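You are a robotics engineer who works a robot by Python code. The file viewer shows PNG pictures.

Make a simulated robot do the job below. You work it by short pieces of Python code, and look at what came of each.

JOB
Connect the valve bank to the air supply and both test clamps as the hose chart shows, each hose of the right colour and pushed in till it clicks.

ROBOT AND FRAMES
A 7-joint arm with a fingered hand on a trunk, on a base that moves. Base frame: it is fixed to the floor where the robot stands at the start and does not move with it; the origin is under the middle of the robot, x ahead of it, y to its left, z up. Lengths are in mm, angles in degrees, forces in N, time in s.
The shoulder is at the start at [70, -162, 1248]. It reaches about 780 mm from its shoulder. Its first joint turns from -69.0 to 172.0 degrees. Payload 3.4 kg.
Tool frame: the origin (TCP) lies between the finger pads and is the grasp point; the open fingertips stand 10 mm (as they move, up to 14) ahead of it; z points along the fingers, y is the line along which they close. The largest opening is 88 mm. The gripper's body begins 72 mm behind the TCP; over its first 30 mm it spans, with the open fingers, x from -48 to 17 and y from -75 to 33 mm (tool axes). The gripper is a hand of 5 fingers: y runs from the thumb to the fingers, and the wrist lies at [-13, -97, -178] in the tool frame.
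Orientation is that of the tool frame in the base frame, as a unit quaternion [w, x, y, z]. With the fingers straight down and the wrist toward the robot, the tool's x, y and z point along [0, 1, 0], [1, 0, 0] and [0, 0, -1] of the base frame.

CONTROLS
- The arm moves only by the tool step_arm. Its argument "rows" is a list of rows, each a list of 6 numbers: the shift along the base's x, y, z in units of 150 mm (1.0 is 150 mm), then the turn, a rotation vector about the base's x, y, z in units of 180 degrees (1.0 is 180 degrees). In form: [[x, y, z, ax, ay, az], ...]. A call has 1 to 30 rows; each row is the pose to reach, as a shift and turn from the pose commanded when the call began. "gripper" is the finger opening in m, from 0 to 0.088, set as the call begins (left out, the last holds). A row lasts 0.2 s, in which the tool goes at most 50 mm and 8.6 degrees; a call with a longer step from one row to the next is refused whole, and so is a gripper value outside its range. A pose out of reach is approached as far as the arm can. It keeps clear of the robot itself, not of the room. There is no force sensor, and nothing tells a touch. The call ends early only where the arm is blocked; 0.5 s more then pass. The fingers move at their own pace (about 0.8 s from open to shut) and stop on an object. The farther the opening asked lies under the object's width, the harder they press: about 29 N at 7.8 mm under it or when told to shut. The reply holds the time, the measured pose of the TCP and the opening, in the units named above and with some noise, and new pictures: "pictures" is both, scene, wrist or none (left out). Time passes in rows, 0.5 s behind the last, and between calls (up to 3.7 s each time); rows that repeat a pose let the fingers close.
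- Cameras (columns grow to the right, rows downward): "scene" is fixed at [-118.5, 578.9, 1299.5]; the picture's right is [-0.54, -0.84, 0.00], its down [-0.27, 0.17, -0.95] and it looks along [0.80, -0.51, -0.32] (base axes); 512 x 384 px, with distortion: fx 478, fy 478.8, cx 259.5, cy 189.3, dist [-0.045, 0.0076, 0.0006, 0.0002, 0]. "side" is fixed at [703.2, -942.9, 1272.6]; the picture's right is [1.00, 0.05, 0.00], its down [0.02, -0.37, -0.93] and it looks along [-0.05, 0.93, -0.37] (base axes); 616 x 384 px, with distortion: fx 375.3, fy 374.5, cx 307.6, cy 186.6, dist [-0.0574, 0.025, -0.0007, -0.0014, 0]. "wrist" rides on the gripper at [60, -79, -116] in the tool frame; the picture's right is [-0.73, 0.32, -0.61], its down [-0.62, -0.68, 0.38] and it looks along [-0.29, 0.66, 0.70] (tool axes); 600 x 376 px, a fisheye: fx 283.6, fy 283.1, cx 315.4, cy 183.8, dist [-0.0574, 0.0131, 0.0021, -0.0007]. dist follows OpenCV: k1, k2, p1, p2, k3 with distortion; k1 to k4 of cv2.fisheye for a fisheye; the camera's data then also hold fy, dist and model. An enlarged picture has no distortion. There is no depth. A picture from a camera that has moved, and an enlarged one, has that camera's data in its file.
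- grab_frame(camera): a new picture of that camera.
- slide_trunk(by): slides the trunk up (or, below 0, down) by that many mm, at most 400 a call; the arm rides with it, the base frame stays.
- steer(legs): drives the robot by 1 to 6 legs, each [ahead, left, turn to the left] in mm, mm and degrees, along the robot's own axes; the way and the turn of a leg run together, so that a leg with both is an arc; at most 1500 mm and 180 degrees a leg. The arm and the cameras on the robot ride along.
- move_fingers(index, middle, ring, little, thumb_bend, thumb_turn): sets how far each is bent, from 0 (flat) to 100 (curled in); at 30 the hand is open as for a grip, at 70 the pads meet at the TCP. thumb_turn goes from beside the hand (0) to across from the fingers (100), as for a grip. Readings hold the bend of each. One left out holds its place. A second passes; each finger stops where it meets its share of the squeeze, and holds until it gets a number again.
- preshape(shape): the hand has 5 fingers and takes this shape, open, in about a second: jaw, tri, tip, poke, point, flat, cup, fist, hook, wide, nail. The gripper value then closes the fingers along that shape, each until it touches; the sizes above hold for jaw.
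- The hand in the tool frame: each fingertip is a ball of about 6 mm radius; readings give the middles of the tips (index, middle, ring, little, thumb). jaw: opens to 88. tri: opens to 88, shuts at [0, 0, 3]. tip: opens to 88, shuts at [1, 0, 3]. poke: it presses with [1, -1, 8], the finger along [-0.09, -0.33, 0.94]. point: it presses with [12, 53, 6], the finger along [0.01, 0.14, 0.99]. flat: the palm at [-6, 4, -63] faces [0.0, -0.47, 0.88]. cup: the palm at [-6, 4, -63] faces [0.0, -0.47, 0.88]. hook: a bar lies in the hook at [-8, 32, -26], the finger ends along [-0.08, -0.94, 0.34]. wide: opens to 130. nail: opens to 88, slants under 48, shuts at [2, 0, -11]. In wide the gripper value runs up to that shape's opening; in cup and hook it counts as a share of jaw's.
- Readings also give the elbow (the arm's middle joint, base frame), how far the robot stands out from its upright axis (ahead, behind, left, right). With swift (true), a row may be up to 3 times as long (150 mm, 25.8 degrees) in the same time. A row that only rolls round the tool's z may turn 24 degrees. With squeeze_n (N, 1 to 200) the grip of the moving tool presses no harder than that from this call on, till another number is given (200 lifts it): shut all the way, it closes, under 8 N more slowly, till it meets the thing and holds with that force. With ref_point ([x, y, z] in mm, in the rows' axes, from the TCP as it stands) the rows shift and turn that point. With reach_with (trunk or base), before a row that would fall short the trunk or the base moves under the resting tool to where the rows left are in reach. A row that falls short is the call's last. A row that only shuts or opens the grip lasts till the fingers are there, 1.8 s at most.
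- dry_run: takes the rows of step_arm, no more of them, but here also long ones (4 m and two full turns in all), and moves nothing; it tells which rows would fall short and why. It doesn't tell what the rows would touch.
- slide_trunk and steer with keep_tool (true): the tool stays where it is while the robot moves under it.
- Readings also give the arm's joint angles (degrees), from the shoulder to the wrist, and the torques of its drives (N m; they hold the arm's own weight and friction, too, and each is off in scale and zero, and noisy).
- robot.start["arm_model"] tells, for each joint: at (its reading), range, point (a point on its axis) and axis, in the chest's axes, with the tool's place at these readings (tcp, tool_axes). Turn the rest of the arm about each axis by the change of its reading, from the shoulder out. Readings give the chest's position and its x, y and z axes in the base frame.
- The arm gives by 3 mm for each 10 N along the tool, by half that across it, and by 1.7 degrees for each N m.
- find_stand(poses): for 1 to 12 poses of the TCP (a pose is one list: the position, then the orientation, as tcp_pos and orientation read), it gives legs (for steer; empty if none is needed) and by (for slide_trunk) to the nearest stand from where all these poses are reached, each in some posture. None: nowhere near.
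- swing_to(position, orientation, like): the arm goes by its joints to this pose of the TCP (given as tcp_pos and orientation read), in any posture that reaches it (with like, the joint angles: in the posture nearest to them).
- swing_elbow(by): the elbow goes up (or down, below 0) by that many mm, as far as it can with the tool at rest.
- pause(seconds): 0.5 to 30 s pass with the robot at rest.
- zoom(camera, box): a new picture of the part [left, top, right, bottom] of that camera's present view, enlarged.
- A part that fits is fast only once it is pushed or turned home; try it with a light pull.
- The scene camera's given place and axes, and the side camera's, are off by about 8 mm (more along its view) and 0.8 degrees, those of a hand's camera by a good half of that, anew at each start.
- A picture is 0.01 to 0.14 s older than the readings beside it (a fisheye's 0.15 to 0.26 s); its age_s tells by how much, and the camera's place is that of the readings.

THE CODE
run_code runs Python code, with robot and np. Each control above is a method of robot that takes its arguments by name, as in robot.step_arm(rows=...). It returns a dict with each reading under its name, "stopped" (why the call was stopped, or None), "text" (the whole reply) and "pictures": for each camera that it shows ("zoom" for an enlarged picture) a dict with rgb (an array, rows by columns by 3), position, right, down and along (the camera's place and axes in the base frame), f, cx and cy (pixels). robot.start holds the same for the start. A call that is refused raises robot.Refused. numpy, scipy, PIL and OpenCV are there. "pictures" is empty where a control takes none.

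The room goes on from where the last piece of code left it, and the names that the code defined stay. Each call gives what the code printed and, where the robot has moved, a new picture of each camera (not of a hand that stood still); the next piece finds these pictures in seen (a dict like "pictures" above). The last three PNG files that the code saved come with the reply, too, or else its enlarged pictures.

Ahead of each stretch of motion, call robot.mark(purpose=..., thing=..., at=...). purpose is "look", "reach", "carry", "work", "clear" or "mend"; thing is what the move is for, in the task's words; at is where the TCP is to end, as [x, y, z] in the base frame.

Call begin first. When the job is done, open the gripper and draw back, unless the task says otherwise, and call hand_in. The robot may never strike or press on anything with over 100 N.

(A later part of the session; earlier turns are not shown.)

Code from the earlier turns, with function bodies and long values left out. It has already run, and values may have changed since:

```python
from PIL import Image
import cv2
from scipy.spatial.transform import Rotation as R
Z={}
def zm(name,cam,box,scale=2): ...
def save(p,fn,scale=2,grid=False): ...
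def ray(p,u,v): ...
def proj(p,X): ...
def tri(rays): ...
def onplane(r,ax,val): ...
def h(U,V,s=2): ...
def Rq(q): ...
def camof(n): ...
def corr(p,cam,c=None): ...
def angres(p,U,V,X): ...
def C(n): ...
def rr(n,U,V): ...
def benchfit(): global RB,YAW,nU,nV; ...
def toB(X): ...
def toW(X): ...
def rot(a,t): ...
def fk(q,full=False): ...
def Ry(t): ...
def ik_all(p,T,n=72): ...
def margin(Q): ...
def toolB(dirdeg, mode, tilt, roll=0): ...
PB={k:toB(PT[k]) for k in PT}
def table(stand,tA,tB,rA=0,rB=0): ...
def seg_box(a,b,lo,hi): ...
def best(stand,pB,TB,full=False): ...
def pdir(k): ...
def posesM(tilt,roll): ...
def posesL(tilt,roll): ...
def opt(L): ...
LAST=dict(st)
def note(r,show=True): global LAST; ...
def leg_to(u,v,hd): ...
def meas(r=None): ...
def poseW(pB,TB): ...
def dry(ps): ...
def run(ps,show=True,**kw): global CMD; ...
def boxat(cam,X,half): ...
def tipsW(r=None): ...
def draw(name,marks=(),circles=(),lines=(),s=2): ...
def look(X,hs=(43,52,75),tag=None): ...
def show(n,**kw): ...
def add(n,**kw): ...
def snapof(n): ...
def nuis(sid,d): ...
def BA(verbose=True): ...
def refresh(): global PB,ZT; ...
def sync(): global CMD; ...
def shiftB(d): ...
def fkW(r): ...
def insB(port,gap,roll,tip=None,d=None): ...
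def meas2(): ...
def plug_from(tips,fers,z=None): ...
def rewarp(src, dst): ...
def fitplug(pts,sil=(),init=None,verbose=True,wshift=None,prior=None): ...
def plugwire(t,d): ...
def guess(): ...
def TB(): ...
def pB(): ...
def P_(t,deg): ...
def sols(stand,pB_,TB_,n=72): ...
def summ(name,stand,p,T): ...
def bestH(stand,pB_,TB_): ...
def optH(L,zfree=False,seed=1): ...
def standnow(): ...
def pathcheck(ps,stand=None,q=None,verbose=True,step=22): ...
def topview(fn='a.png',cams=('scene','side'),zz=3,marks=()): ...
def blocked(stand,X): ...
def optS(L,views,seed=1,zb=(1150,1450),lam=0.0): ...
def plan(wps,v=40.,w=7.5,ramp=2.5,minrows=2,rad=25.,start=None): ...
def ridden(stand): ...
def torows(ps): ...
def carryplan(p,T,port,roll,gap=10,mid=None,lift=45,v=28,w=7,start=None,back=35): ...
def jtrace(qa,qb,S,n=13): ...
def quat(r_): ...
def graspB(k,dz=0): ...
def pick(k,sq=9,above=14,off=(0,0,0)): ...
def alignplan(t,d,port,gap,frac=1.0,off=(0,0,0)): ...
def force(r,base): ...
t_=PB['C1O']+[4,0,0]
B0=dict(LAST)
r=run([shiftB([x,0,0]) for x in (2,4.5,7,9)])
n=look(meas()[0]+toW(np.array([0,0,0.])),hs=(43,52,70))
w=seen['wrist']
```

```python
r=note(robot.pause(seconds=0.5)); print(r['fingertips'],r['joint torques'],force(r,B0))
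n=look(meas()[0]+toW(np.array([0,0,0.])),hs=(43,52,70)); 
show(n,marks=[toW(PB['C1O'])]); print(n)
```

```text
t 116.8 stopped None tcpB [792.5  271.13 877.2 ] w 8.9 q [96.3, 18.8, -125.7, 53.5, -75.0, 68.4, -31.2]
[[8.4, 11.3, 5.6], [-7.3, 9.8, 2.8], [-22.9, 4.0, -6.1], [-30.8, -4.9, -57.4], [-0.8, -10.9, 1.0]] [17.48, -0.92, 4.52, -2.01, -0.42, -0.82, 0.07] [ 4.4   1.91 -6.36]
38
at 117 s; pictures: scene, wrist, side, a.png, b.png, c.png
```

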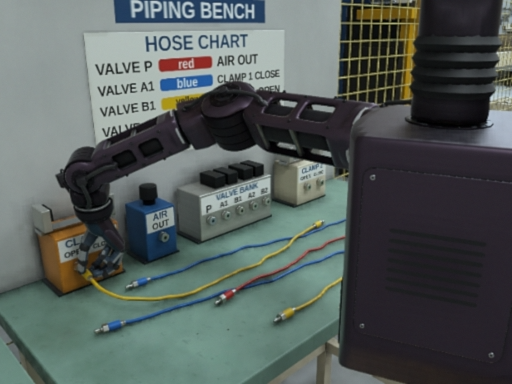

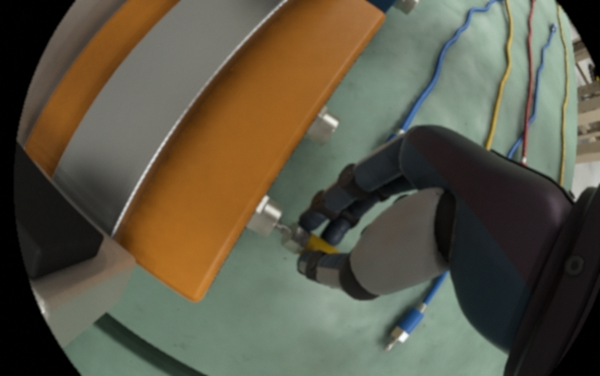

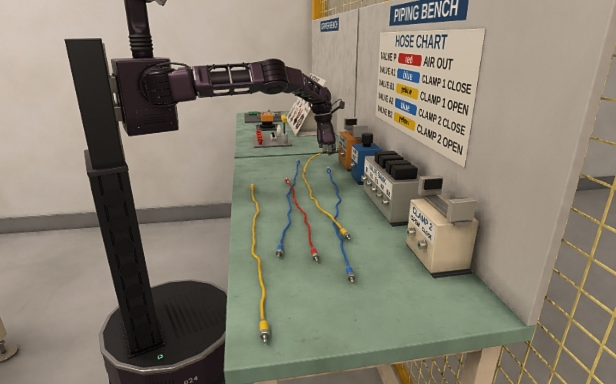

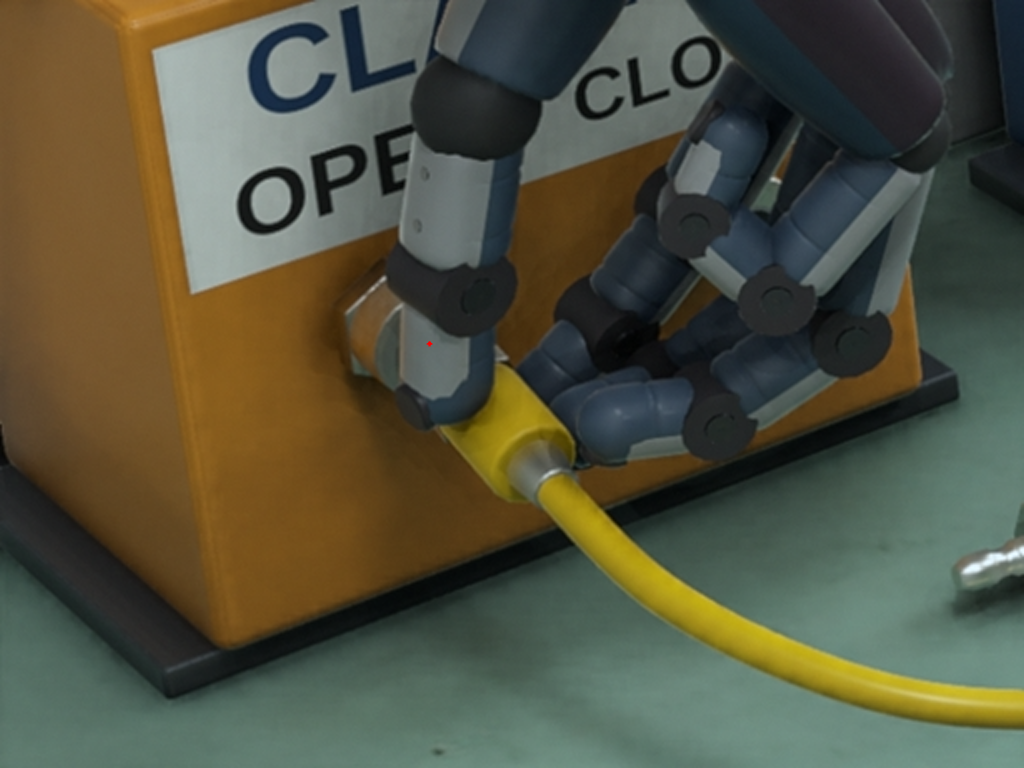

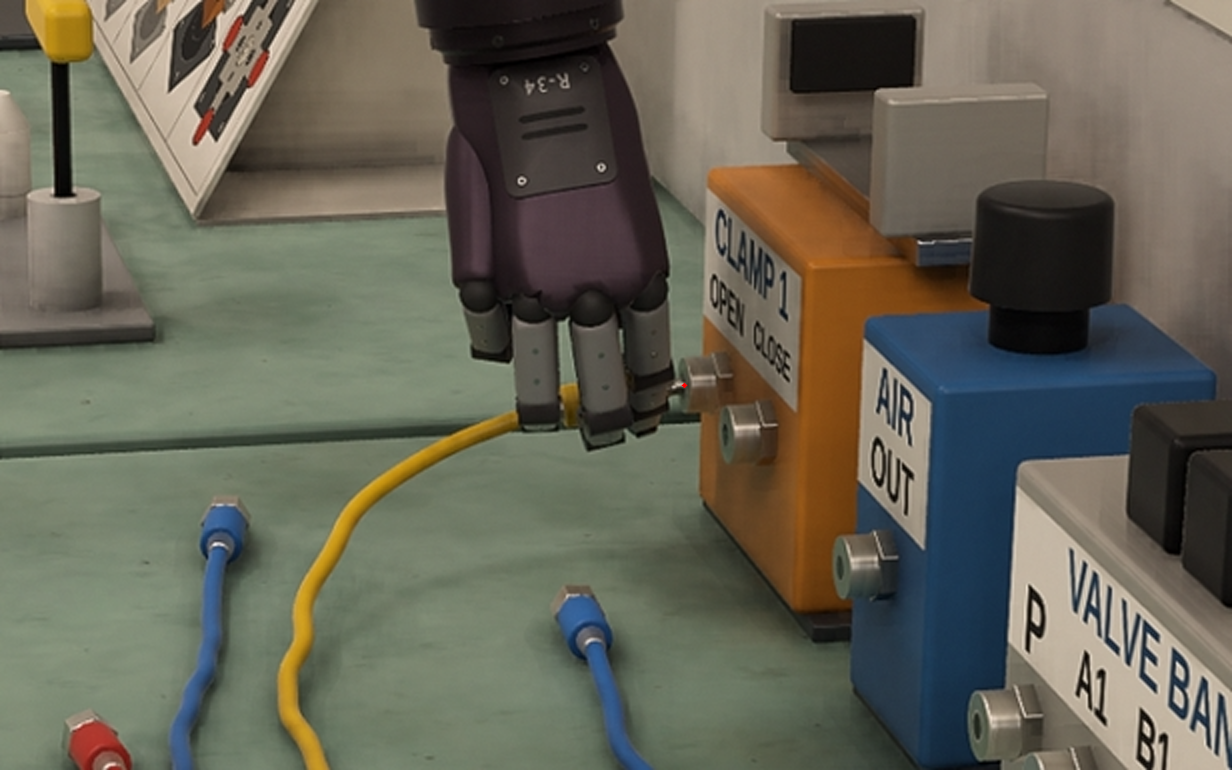

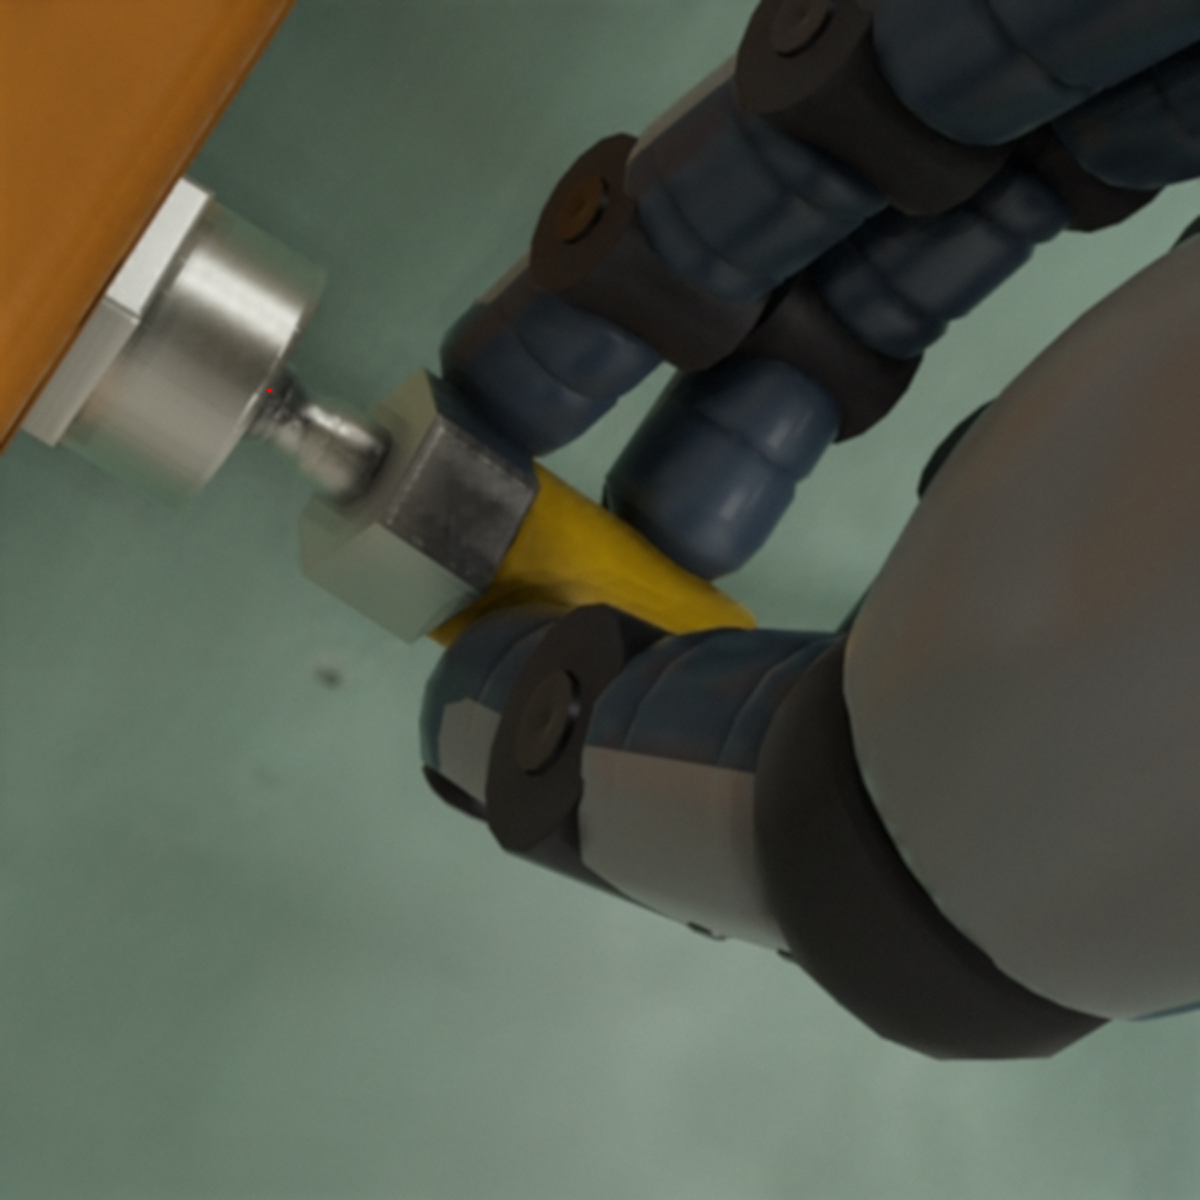

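```python
pN=PB['C1O']+[3.5-65,0,-9.0]; TN=toolB(0,'A',16,22)
pN=pN-TN@np.array([0,-0.5,3.0])
robot.mark(purpose='mend',thing='yellow hose plug at CLAMP 1 OPEN: take it from behind',at=[float(x) for x in toW(pN)])
r=run([shiftB([-1.5,0,-0.5]),shiftB([-2.6,0,-1.0])]); print(r['joint torques'])
ps=[shiftB([0,0,0]),shiftB([0,0,0])]+plan([poseW(pN,TN)],v=8,w=3,ramp=1.5)+[poseW(pN,TN)]
r=run(ps,gripper=0.02); print(r['shape'],r['fingertips'],r['joint torques'])
n=look(meas()[0]+toW(np.array([20,0,3.])),hs=(43,52,80)); 
show(n,marks=[toW(PB['C1O'])]); print(n, toB(tipsW())-PB['C1O'])
```

```text
t 117.5 stopped None tcpB [792.53 270.31 876.4 ] w 8.7 q [96.4, 19.1, -125.9, 54.5, -75.4, 68.0, -30.3]
  err pos [ 1.44 -1.23  1.68] rot [ 0.09  0.18 -0.09]
[15.28, -1.71, 4.41, -1.34, 0.08, -0.27, -0.04]
t 120.4 stopped None tcpB [753.24 272.43 871.  ] w 21.0 q [101.3, 17.4, -132.4, 70.9, -83.5, 68.4, -9.6]
  err pos [-1.02  0.61  1.31] rot [ 0.06  0.14 -0.12]
tri [[6.6, 16.3, 4.4], [-7.0, 15.9, 3.2], [-20.4, -4.8, -45.8], [-30.7, -7.3, -51.3], [0.4, -16.7, 3.6]] [15.46, -0.03, 4.22, -1.59, -0.22, 0.03, -0.03]
39 [[ -55.84  -15.15  -13.58]
 [ -69.25  -13.78  -15.8 ]
 [ -95.51  -10.84   32.27]
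 [-106.92   -9.42   35.5 ]
 [ -61.93   15.8    -2.04]]
at 120 s; pictures: scene, wrist, side, a.png, b.png, c.png
```

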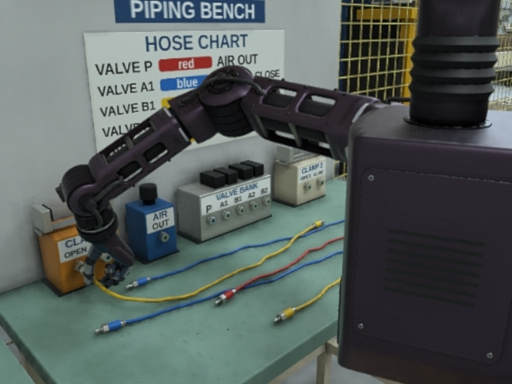

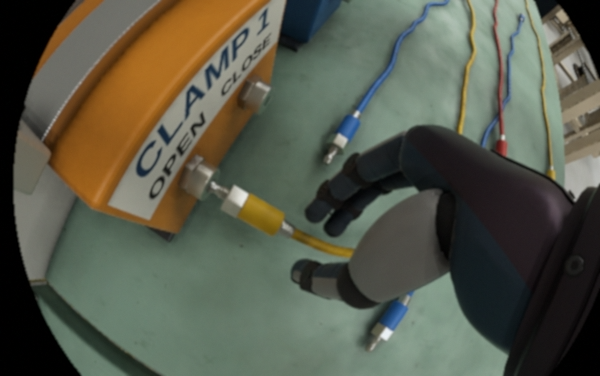

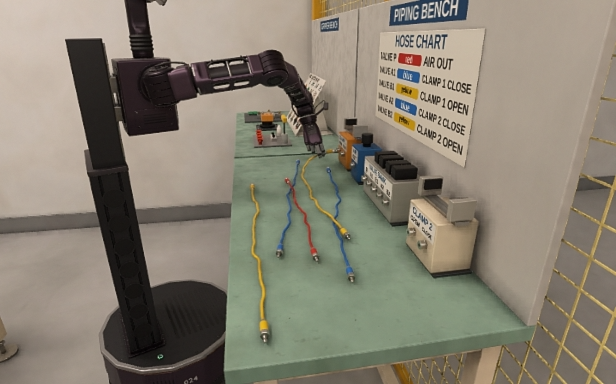

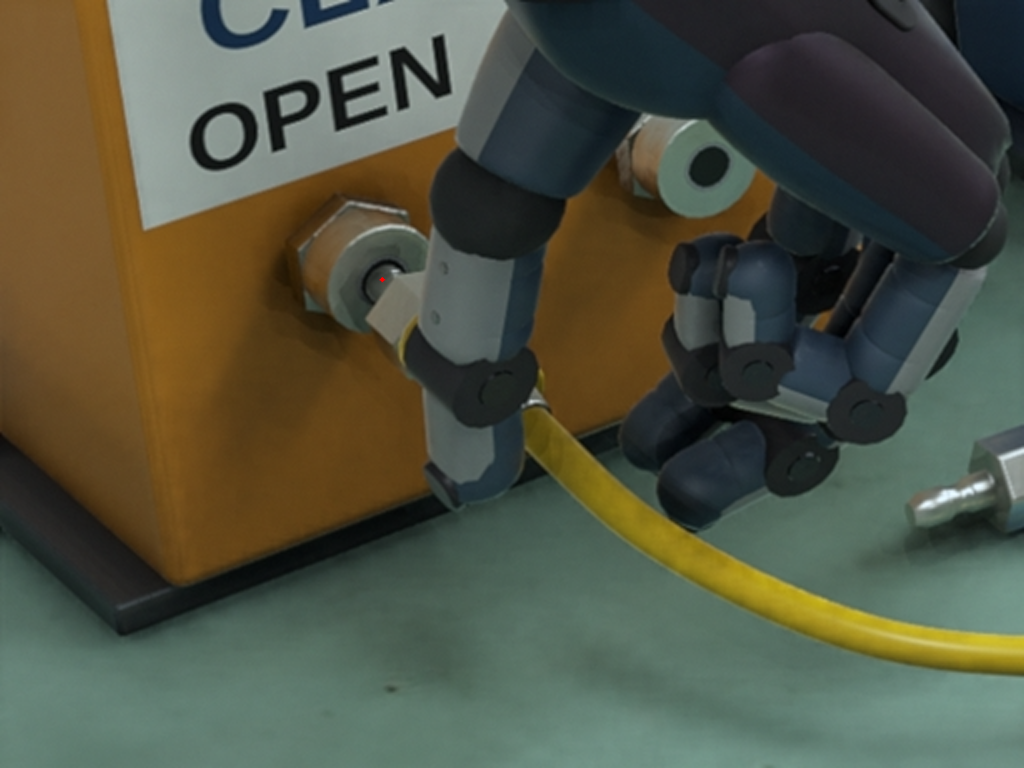

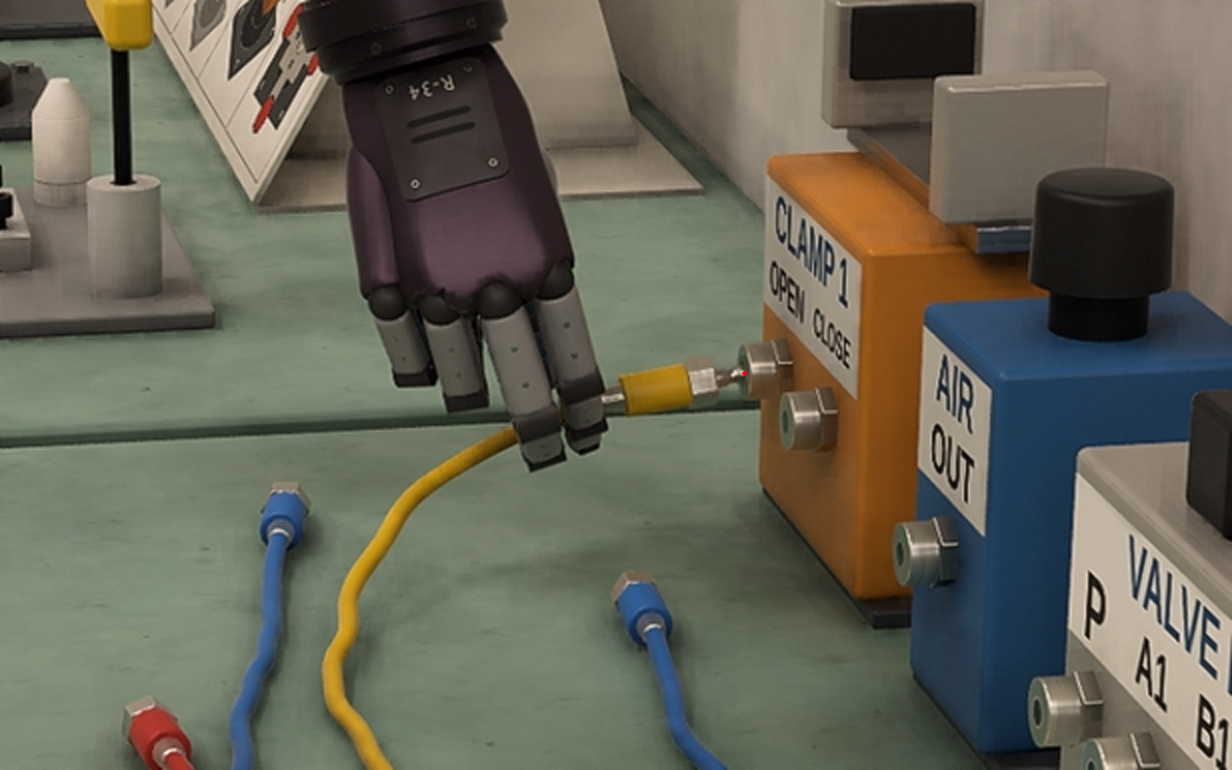

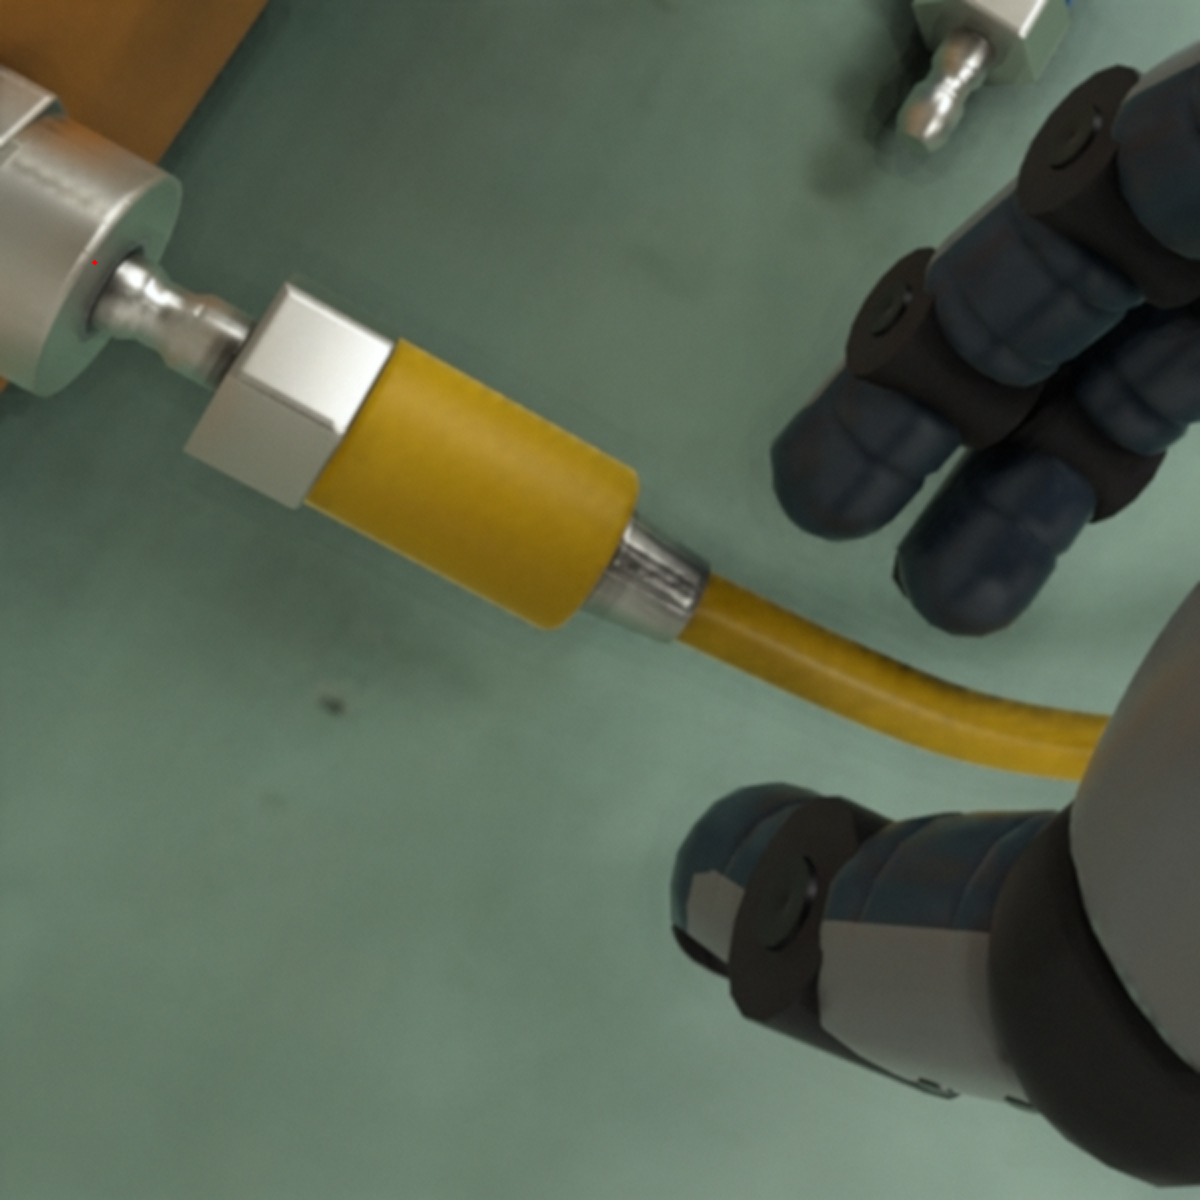

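```python
t,d,ws=fitplug([('w39',112,288,'C1O'),('w39',692,605,52),('w39',600,553,43),('w39',237,363,14),('w39',350,422,22.5),('s39',717,378,14),('s39',622,396,43),('s39',603,399,52),('c39',535,412,52)],
  sil=[('w39',500,393),('w39',600,448),('w39',400,550),('w39',520,615)],init=(PB['C1O']+[4,0,0],np.array([1,0,.15])))
print(t-PB['C1O'])
for s in (43,50,57,65): print(s,t-s*d-PB['C1O'])
p,q=meas2(); print('tcp',toB(p)-PB['C1O'], 'cmd',pB()-PB['C1O'])
T_=(RB.inv()*q).as_matrix()
for s in (50,57,65,72): print('tool',s,T_.T@(t-s*d-toB(p)))
# hose points by triangulation of wrist + scene/side rays
for U,V in ((800,662),(900,712),(1000,742)):
    o,e=rr('w39',U,V); o=toB(o)+ws; e=toB(e)
    for zz in (-9,-11,-13,-15):
        X=o+e*((PB['C1O'][2]+zz-o[2])/e[2]); print((U,V),zz,X-PB['C1O'],np.round((proj(C('c39'),toW(X))[0]+.5)*2-.5))
```

```text
tip [820.63 273.57 876.55] yaw,pitch [1.71 7.19] wshift [ 1.93 -1.13  1.14] sd [0.18 0.35 0.5  0.42 0.67] maxres 4.1
[4.04 0.2  0.35]
43 [-38.6   -1.07  -5.04]
50 [-45.55  -1.28  -5.91]
57 [-52.49  -1.49  -6.79]
65 [-60.42  -1.72  -7.79]
tcp [-63.2   -1.56  -6.17] cmd [-62.33  -1.54  -6.51]
tool 50 [17.01 -0.41  4.72]
tool 57 [10.14  0.13  3.52]
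tool 65 [2.28 0.75 2.15]
tool 72 [-4.59  1.29  0.95]
(800, 662) -9 [-57.04  -1.5   -9.  ] [564. 453.]
(800, 662) -11 [-57.38  -1.77 -11.  ] [568. 464.]
(800, 662) -13 [-57.71  -2.04 -13.  ] [573. 476.]
(800, 662) -15 [-58.05  -2.31 -15.  ] [577. 488.]
(900, 712) -9 [-65.89  -1.79  -9.  ] [593. 473.]
(900, 712) -11 [-66.35  -2.06 -11.  ] [598. 485.]
(900, 712) -13 [-66.81  -2.34 -13.  ] [602. 497.]
(900, 712) -15 [-67.26  -2.61 -15.  ] [607. 509.]
(1000, 742) -9 [-74.18  -3.46  -9.  ] [629. 488.]
(1000, 742) -11 [-74.75  -3.76 -11.  ] [634. 500.]
(1000, 742) -13 [-75.32  -4.06 -13.  ] [639. 513.]
(1000, 742) -15 [-75.9   -4.36 -15.  ] [645. 525.]
at 120 s; pictures: none, as the robot has not moved
```

```python
r=run([shiftB([2,-0.8,-1.5]),shiftB([4,-1.5,-3]),shiftB([4,-1.5,-3])])
r=run([shiftB([0,0,0])],gripper=0.0,squeeze_n=7); print(r['fingertips'],r['joint torques'])
n=look(meas()[0]+toW(np.array([20,0,3.])),hs=(43,52,80)); 
show(n,marks=[toW(PB['C1O'])]); print(n, toB(tipsW())-PB['C1O'])
```

```text
t 121.1 stopped None tcpB [758.71 270.29 866.7 ] w 21.0 q [100.4, 17.1, -132.2, 68.9, -83.3, 68.3, -11.0]
  err pos [ 0.44 -0.03  0.01] rot [0.06 0.23 0.01]
t 122.4 stopped None tcpB [758.33 269.96 867.  ] w 0.0 q [100.4, 17.1, -132.2, 69.0, -83.3, 68.3, -10.9]
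  err pos [ 0.06 -0.36  0.31] rot [0.06 0.23 0.01]
[[7.8, 2.6, 4.1], [-7.1, 4.0, 5.9], [-20.4, -4.8, -45.8], [-30.7, -7.3, -51.3], [-0.1, -12.8, 4.4]] [16.38, -1.14, 4.66, -2.17, -0.44, -0.25, 0.01]
40 [[ -49.64   -5.14  -11.87]
 [ -63.49   -4.25  -17.76]
 [ -90.35  -13.38   28.32]
 [-101.75  -11.99   31.57]
 [ -57.14   10.06   -8.35]]
at 123 s; pictures: scene, wrist, side, a.png, b.png, c.png
```

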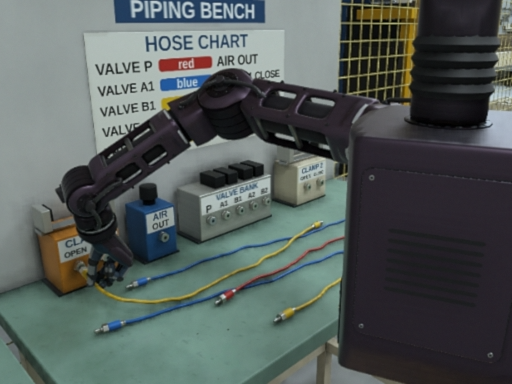

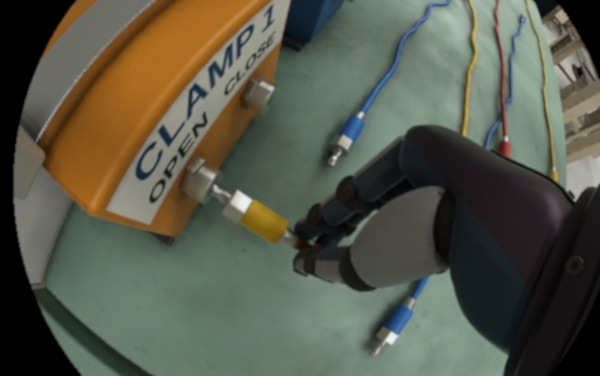

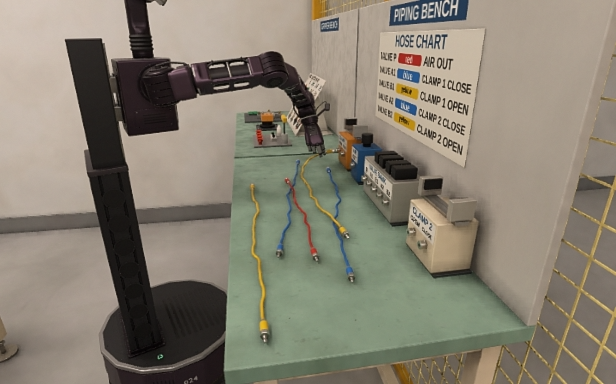

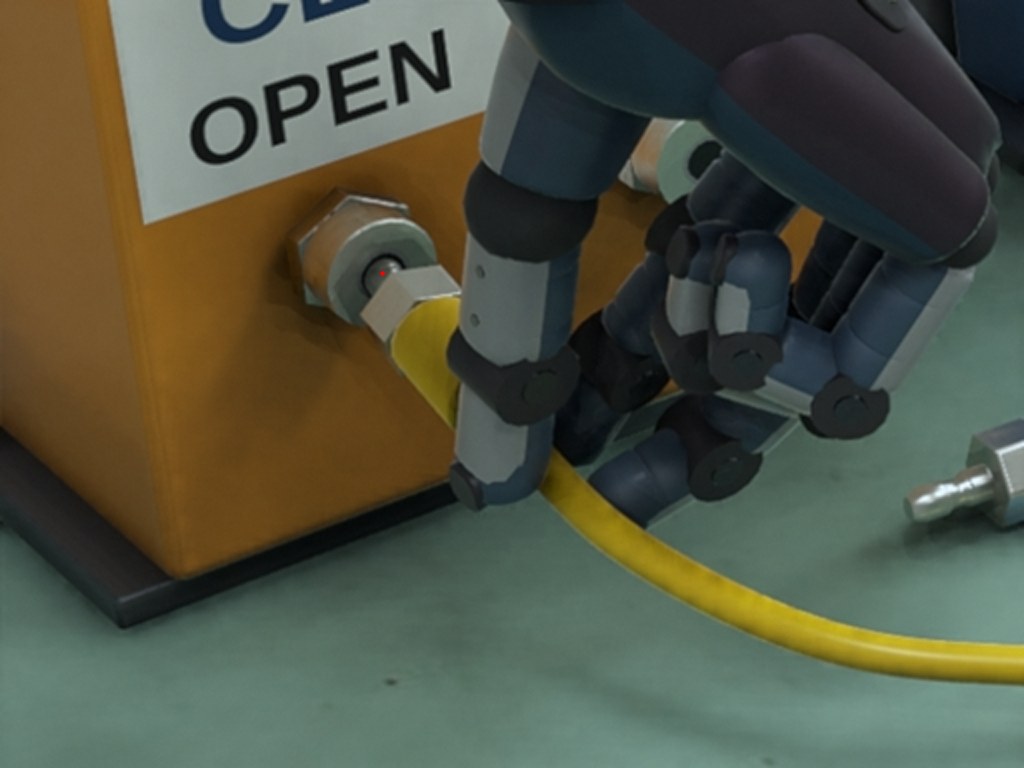

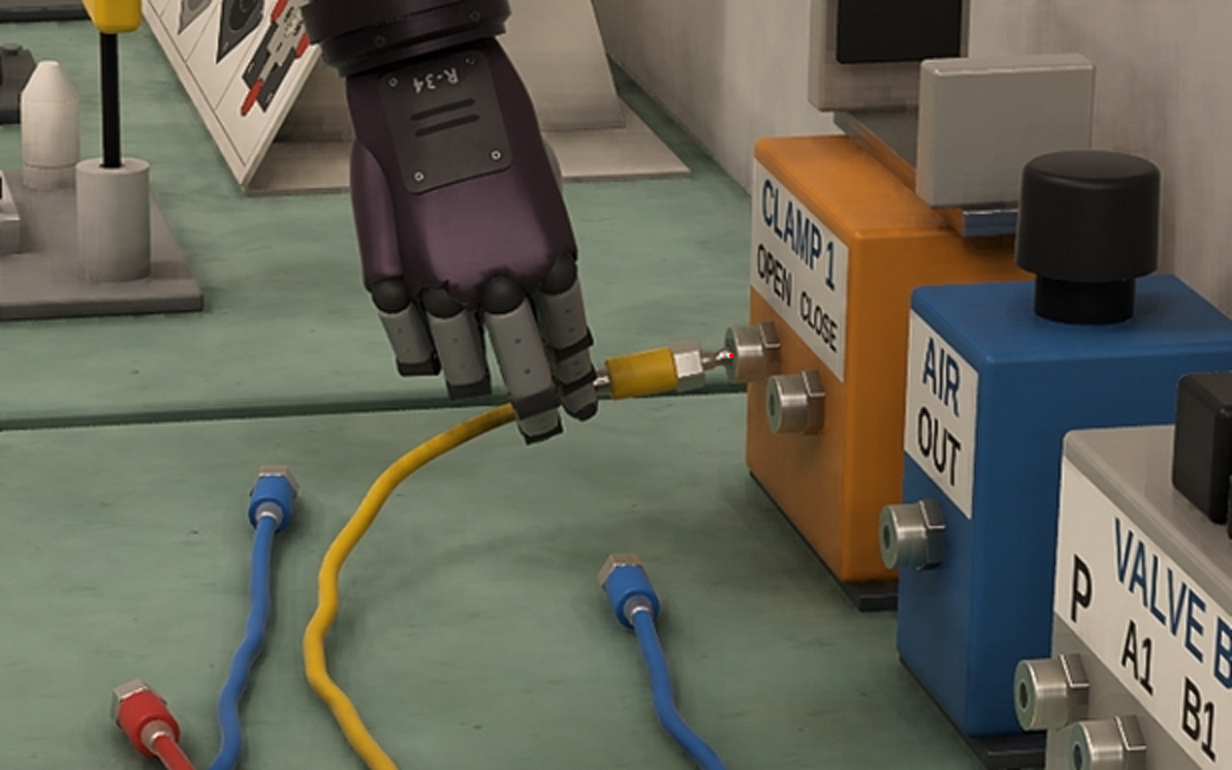

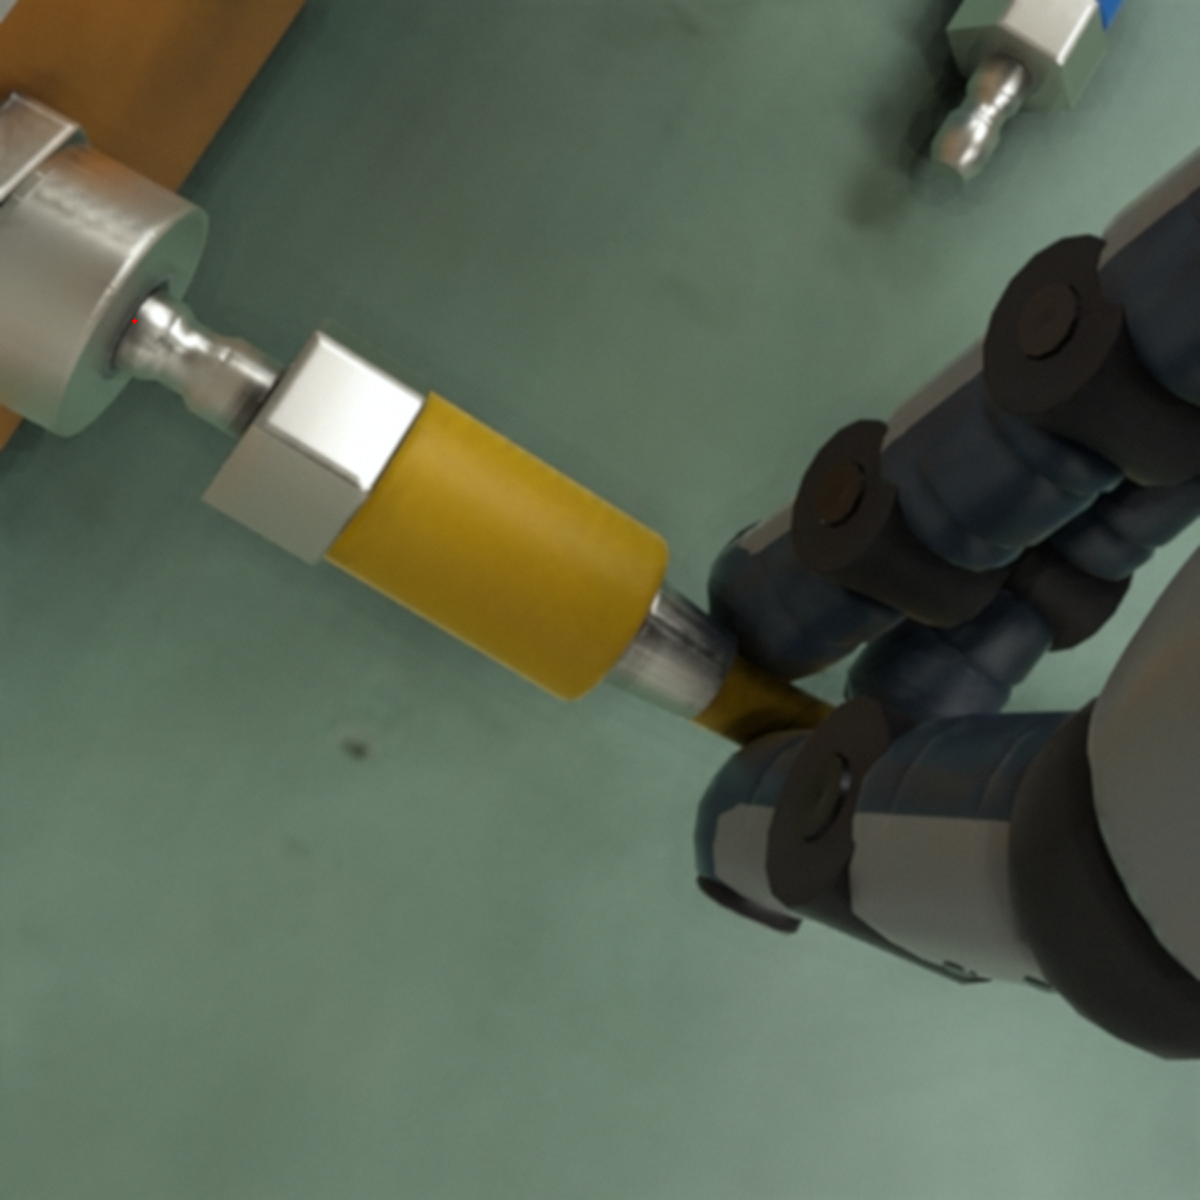

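```python
t,d,ws=fitplug([('w40',137,328,'C1O'),('w40',715,682,52),('w40',622,622,43),('w40',258,412,14),('w40',376,475,22.5),('s40',703,362,14),('s40',608,379,43),('c40',412,305,14)],
  sil=[('w40',500,437),('w40',630,519),('w40',400,600),('w40',540,684),('c40',410,384),('c40',440,417)],init=(PB['C1O']+[4,0,0],np.array([1,0,.15])))
print(t-PB['C1O'])
for s in (43,50,57,65): print(s,t-s*d-PB['C1O'])
p,q=meas2(); print('tcp',toB(p)-PB['C1O'], 'cmd',pB()-PB['C1O'])
T_=(RB.inv()*q).as_matrix()
for s in (50,57,65,72): print('tool',s,T_.T@(t-s*d-toB(p)))
show(40,lines=plugwire(t,d))
```

```text
tip [820.17 273.46 876.25] yaw,pitch [-1.74  8.68] wshift [ 0.3  -0.19  0.32] sd [0.21 0.26 0.43 0.41 0.84] maxres 3.2
[3.58 0.09 0.05]
43 [-38.91   1.39  -6.44]
50 [-45.83   1.6   -7.5 ]
57 [-52.74   1.81  -8.56]
65 [-60.65   2.05  -9.76]
tcp [-58.59  -3.72  -9.45] cmd [-58.33  -3.04  -9.51]
tool 50 [12.23 -5.68  3.66]
tool 57 [ 5.28 -5.47  2.79]
tool 65 [-2.65 -5.23  1.81]
tool 72 [-9.6  -5.02  0.94]
at 123 s; pictures: a.png, b.png, c.png
```

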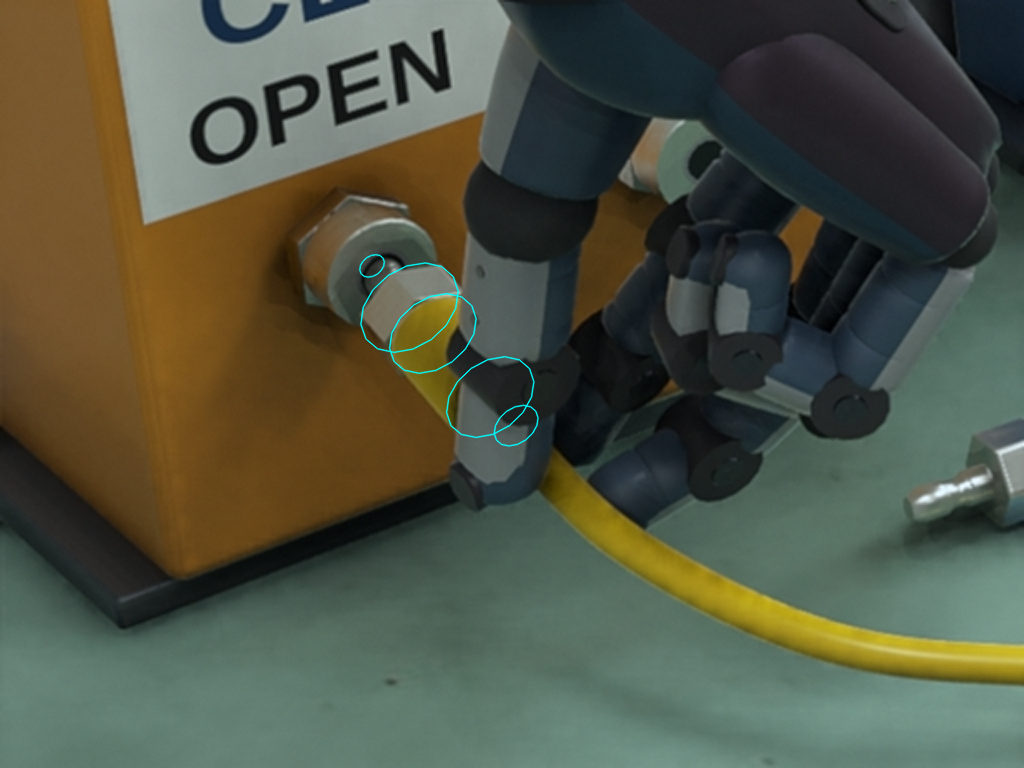

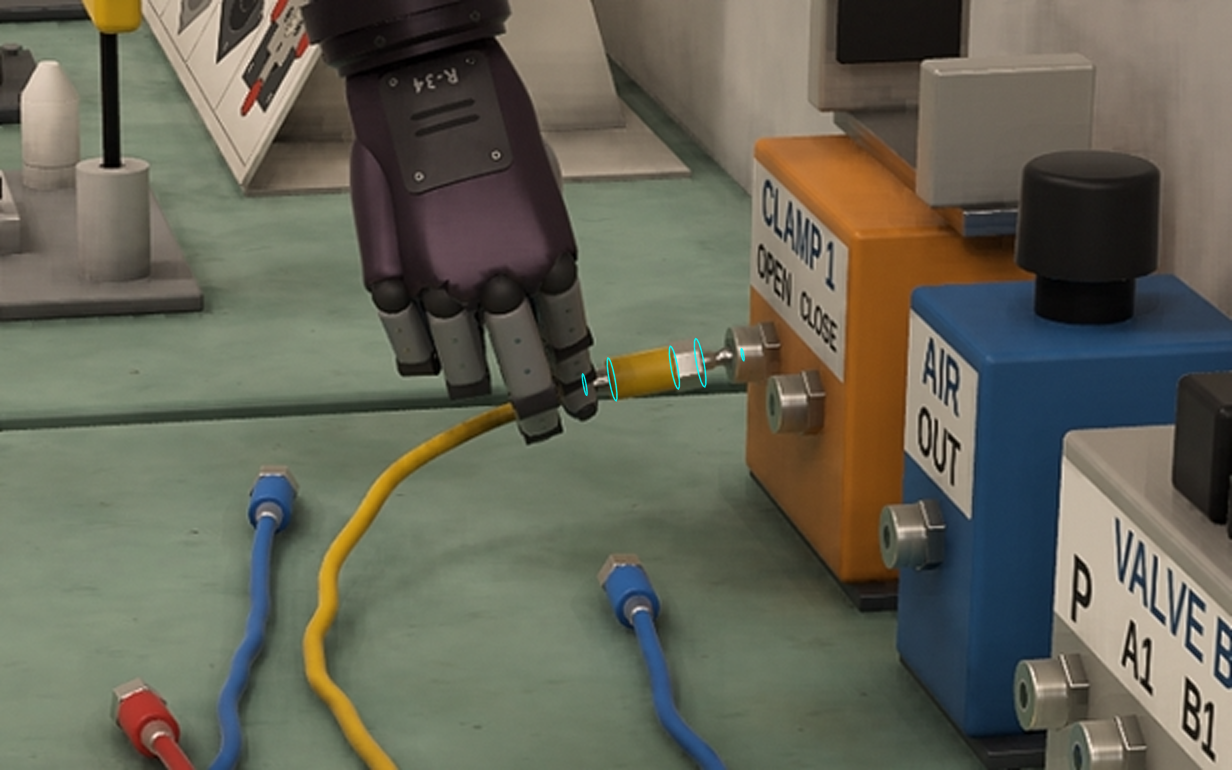

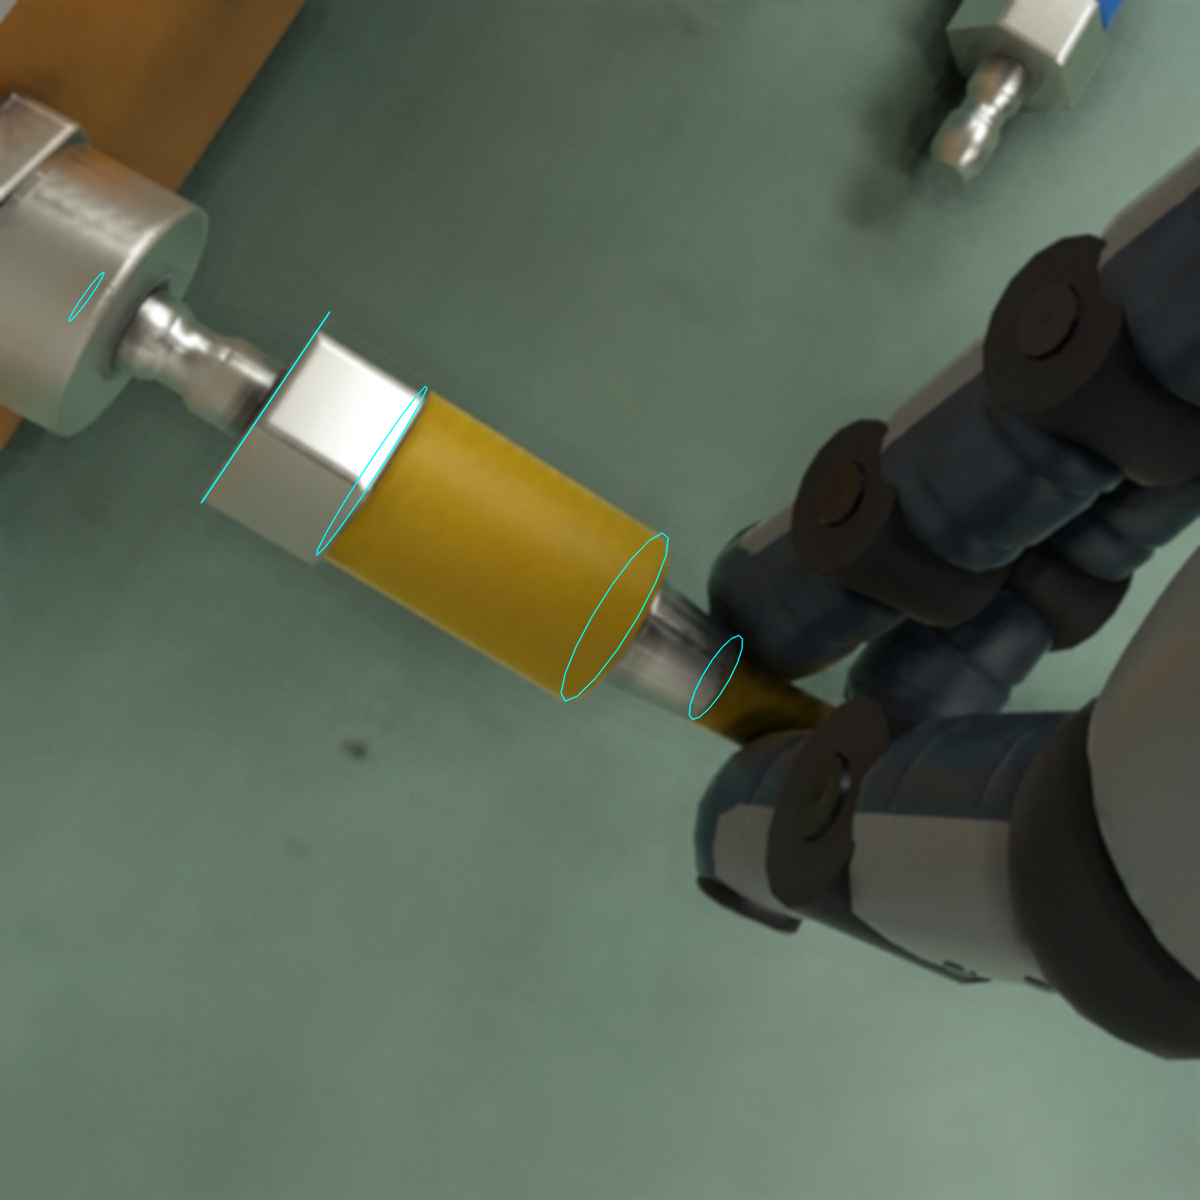

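```python
pa,Ta=alignplan(t,d,'C1O',-6.5,frac=0.6)
Rm=R.align_vectors([[1,0,0]],[d])[0].as_matrix()
# keep the pinch (s=56) on the port axis
Xp=t-56*d; loc=TB().T@(Xp-pB()); pa=PB['C1O']+[6.5-56,0,0.3]-Ta@loc
print(pa-pB())
robot.mark(purpose='work',thing='yellow hose plug into CLAMP 1 OPEN',at=[float(x) for x in toW(pa+[9,0,0])])
B0=dict(LAST)
ps=plan([poseW(pa,Ta)],v=3.5,w=2,ramp=1.2); ps+=ps[-1:]
r=run(ps); print(r['fingertips'],r['joint torques'],force(r,B0))
n=look(meas()[0]+toW(np.array([20,0,3.])),hs=(43,52,80)); 
show(n,lines=plugwire(PB['C1O']+[6,0,0],np.array([1.,0,0]))); print(n, toB(tipsW())-PB['C1O'])
```

```text
[ 2.27 -1.9   9.3 ]
t 124.3 stopped None tcpB [759.6  269.27 876.  ] w 0.0 q [99.8, 17.1, -129.7, 63.5, -78.4, 72.7, -20.2]
  err pos [-0.93  0.84  0.01] rot [-0.06  0.24  0.24]
[[7.7, 4.0, 5.1], [-6.0, 4.1, 4.8], [-20.5, -2.5, -55.2], [-30.3, -3.6, -59.1], [0.1, -11.1, 4.4]] [17.51, 0.23, 4.15, -2.58, -0.83, -0.32, 0.13] [ 2.64 -0.9  -2.27]
41 [[-48.54  -6.58  -5.1 ]
 [-62.07  -5.67  -7.1 ]
 [-87.13 -20.21  47.81]
 [-97.46 -19.81  50.18]
 [-55.92   7.79  -0.07]]
at 124 s; pictures: scene, wrist, side, a.png, b.png, c.png
```

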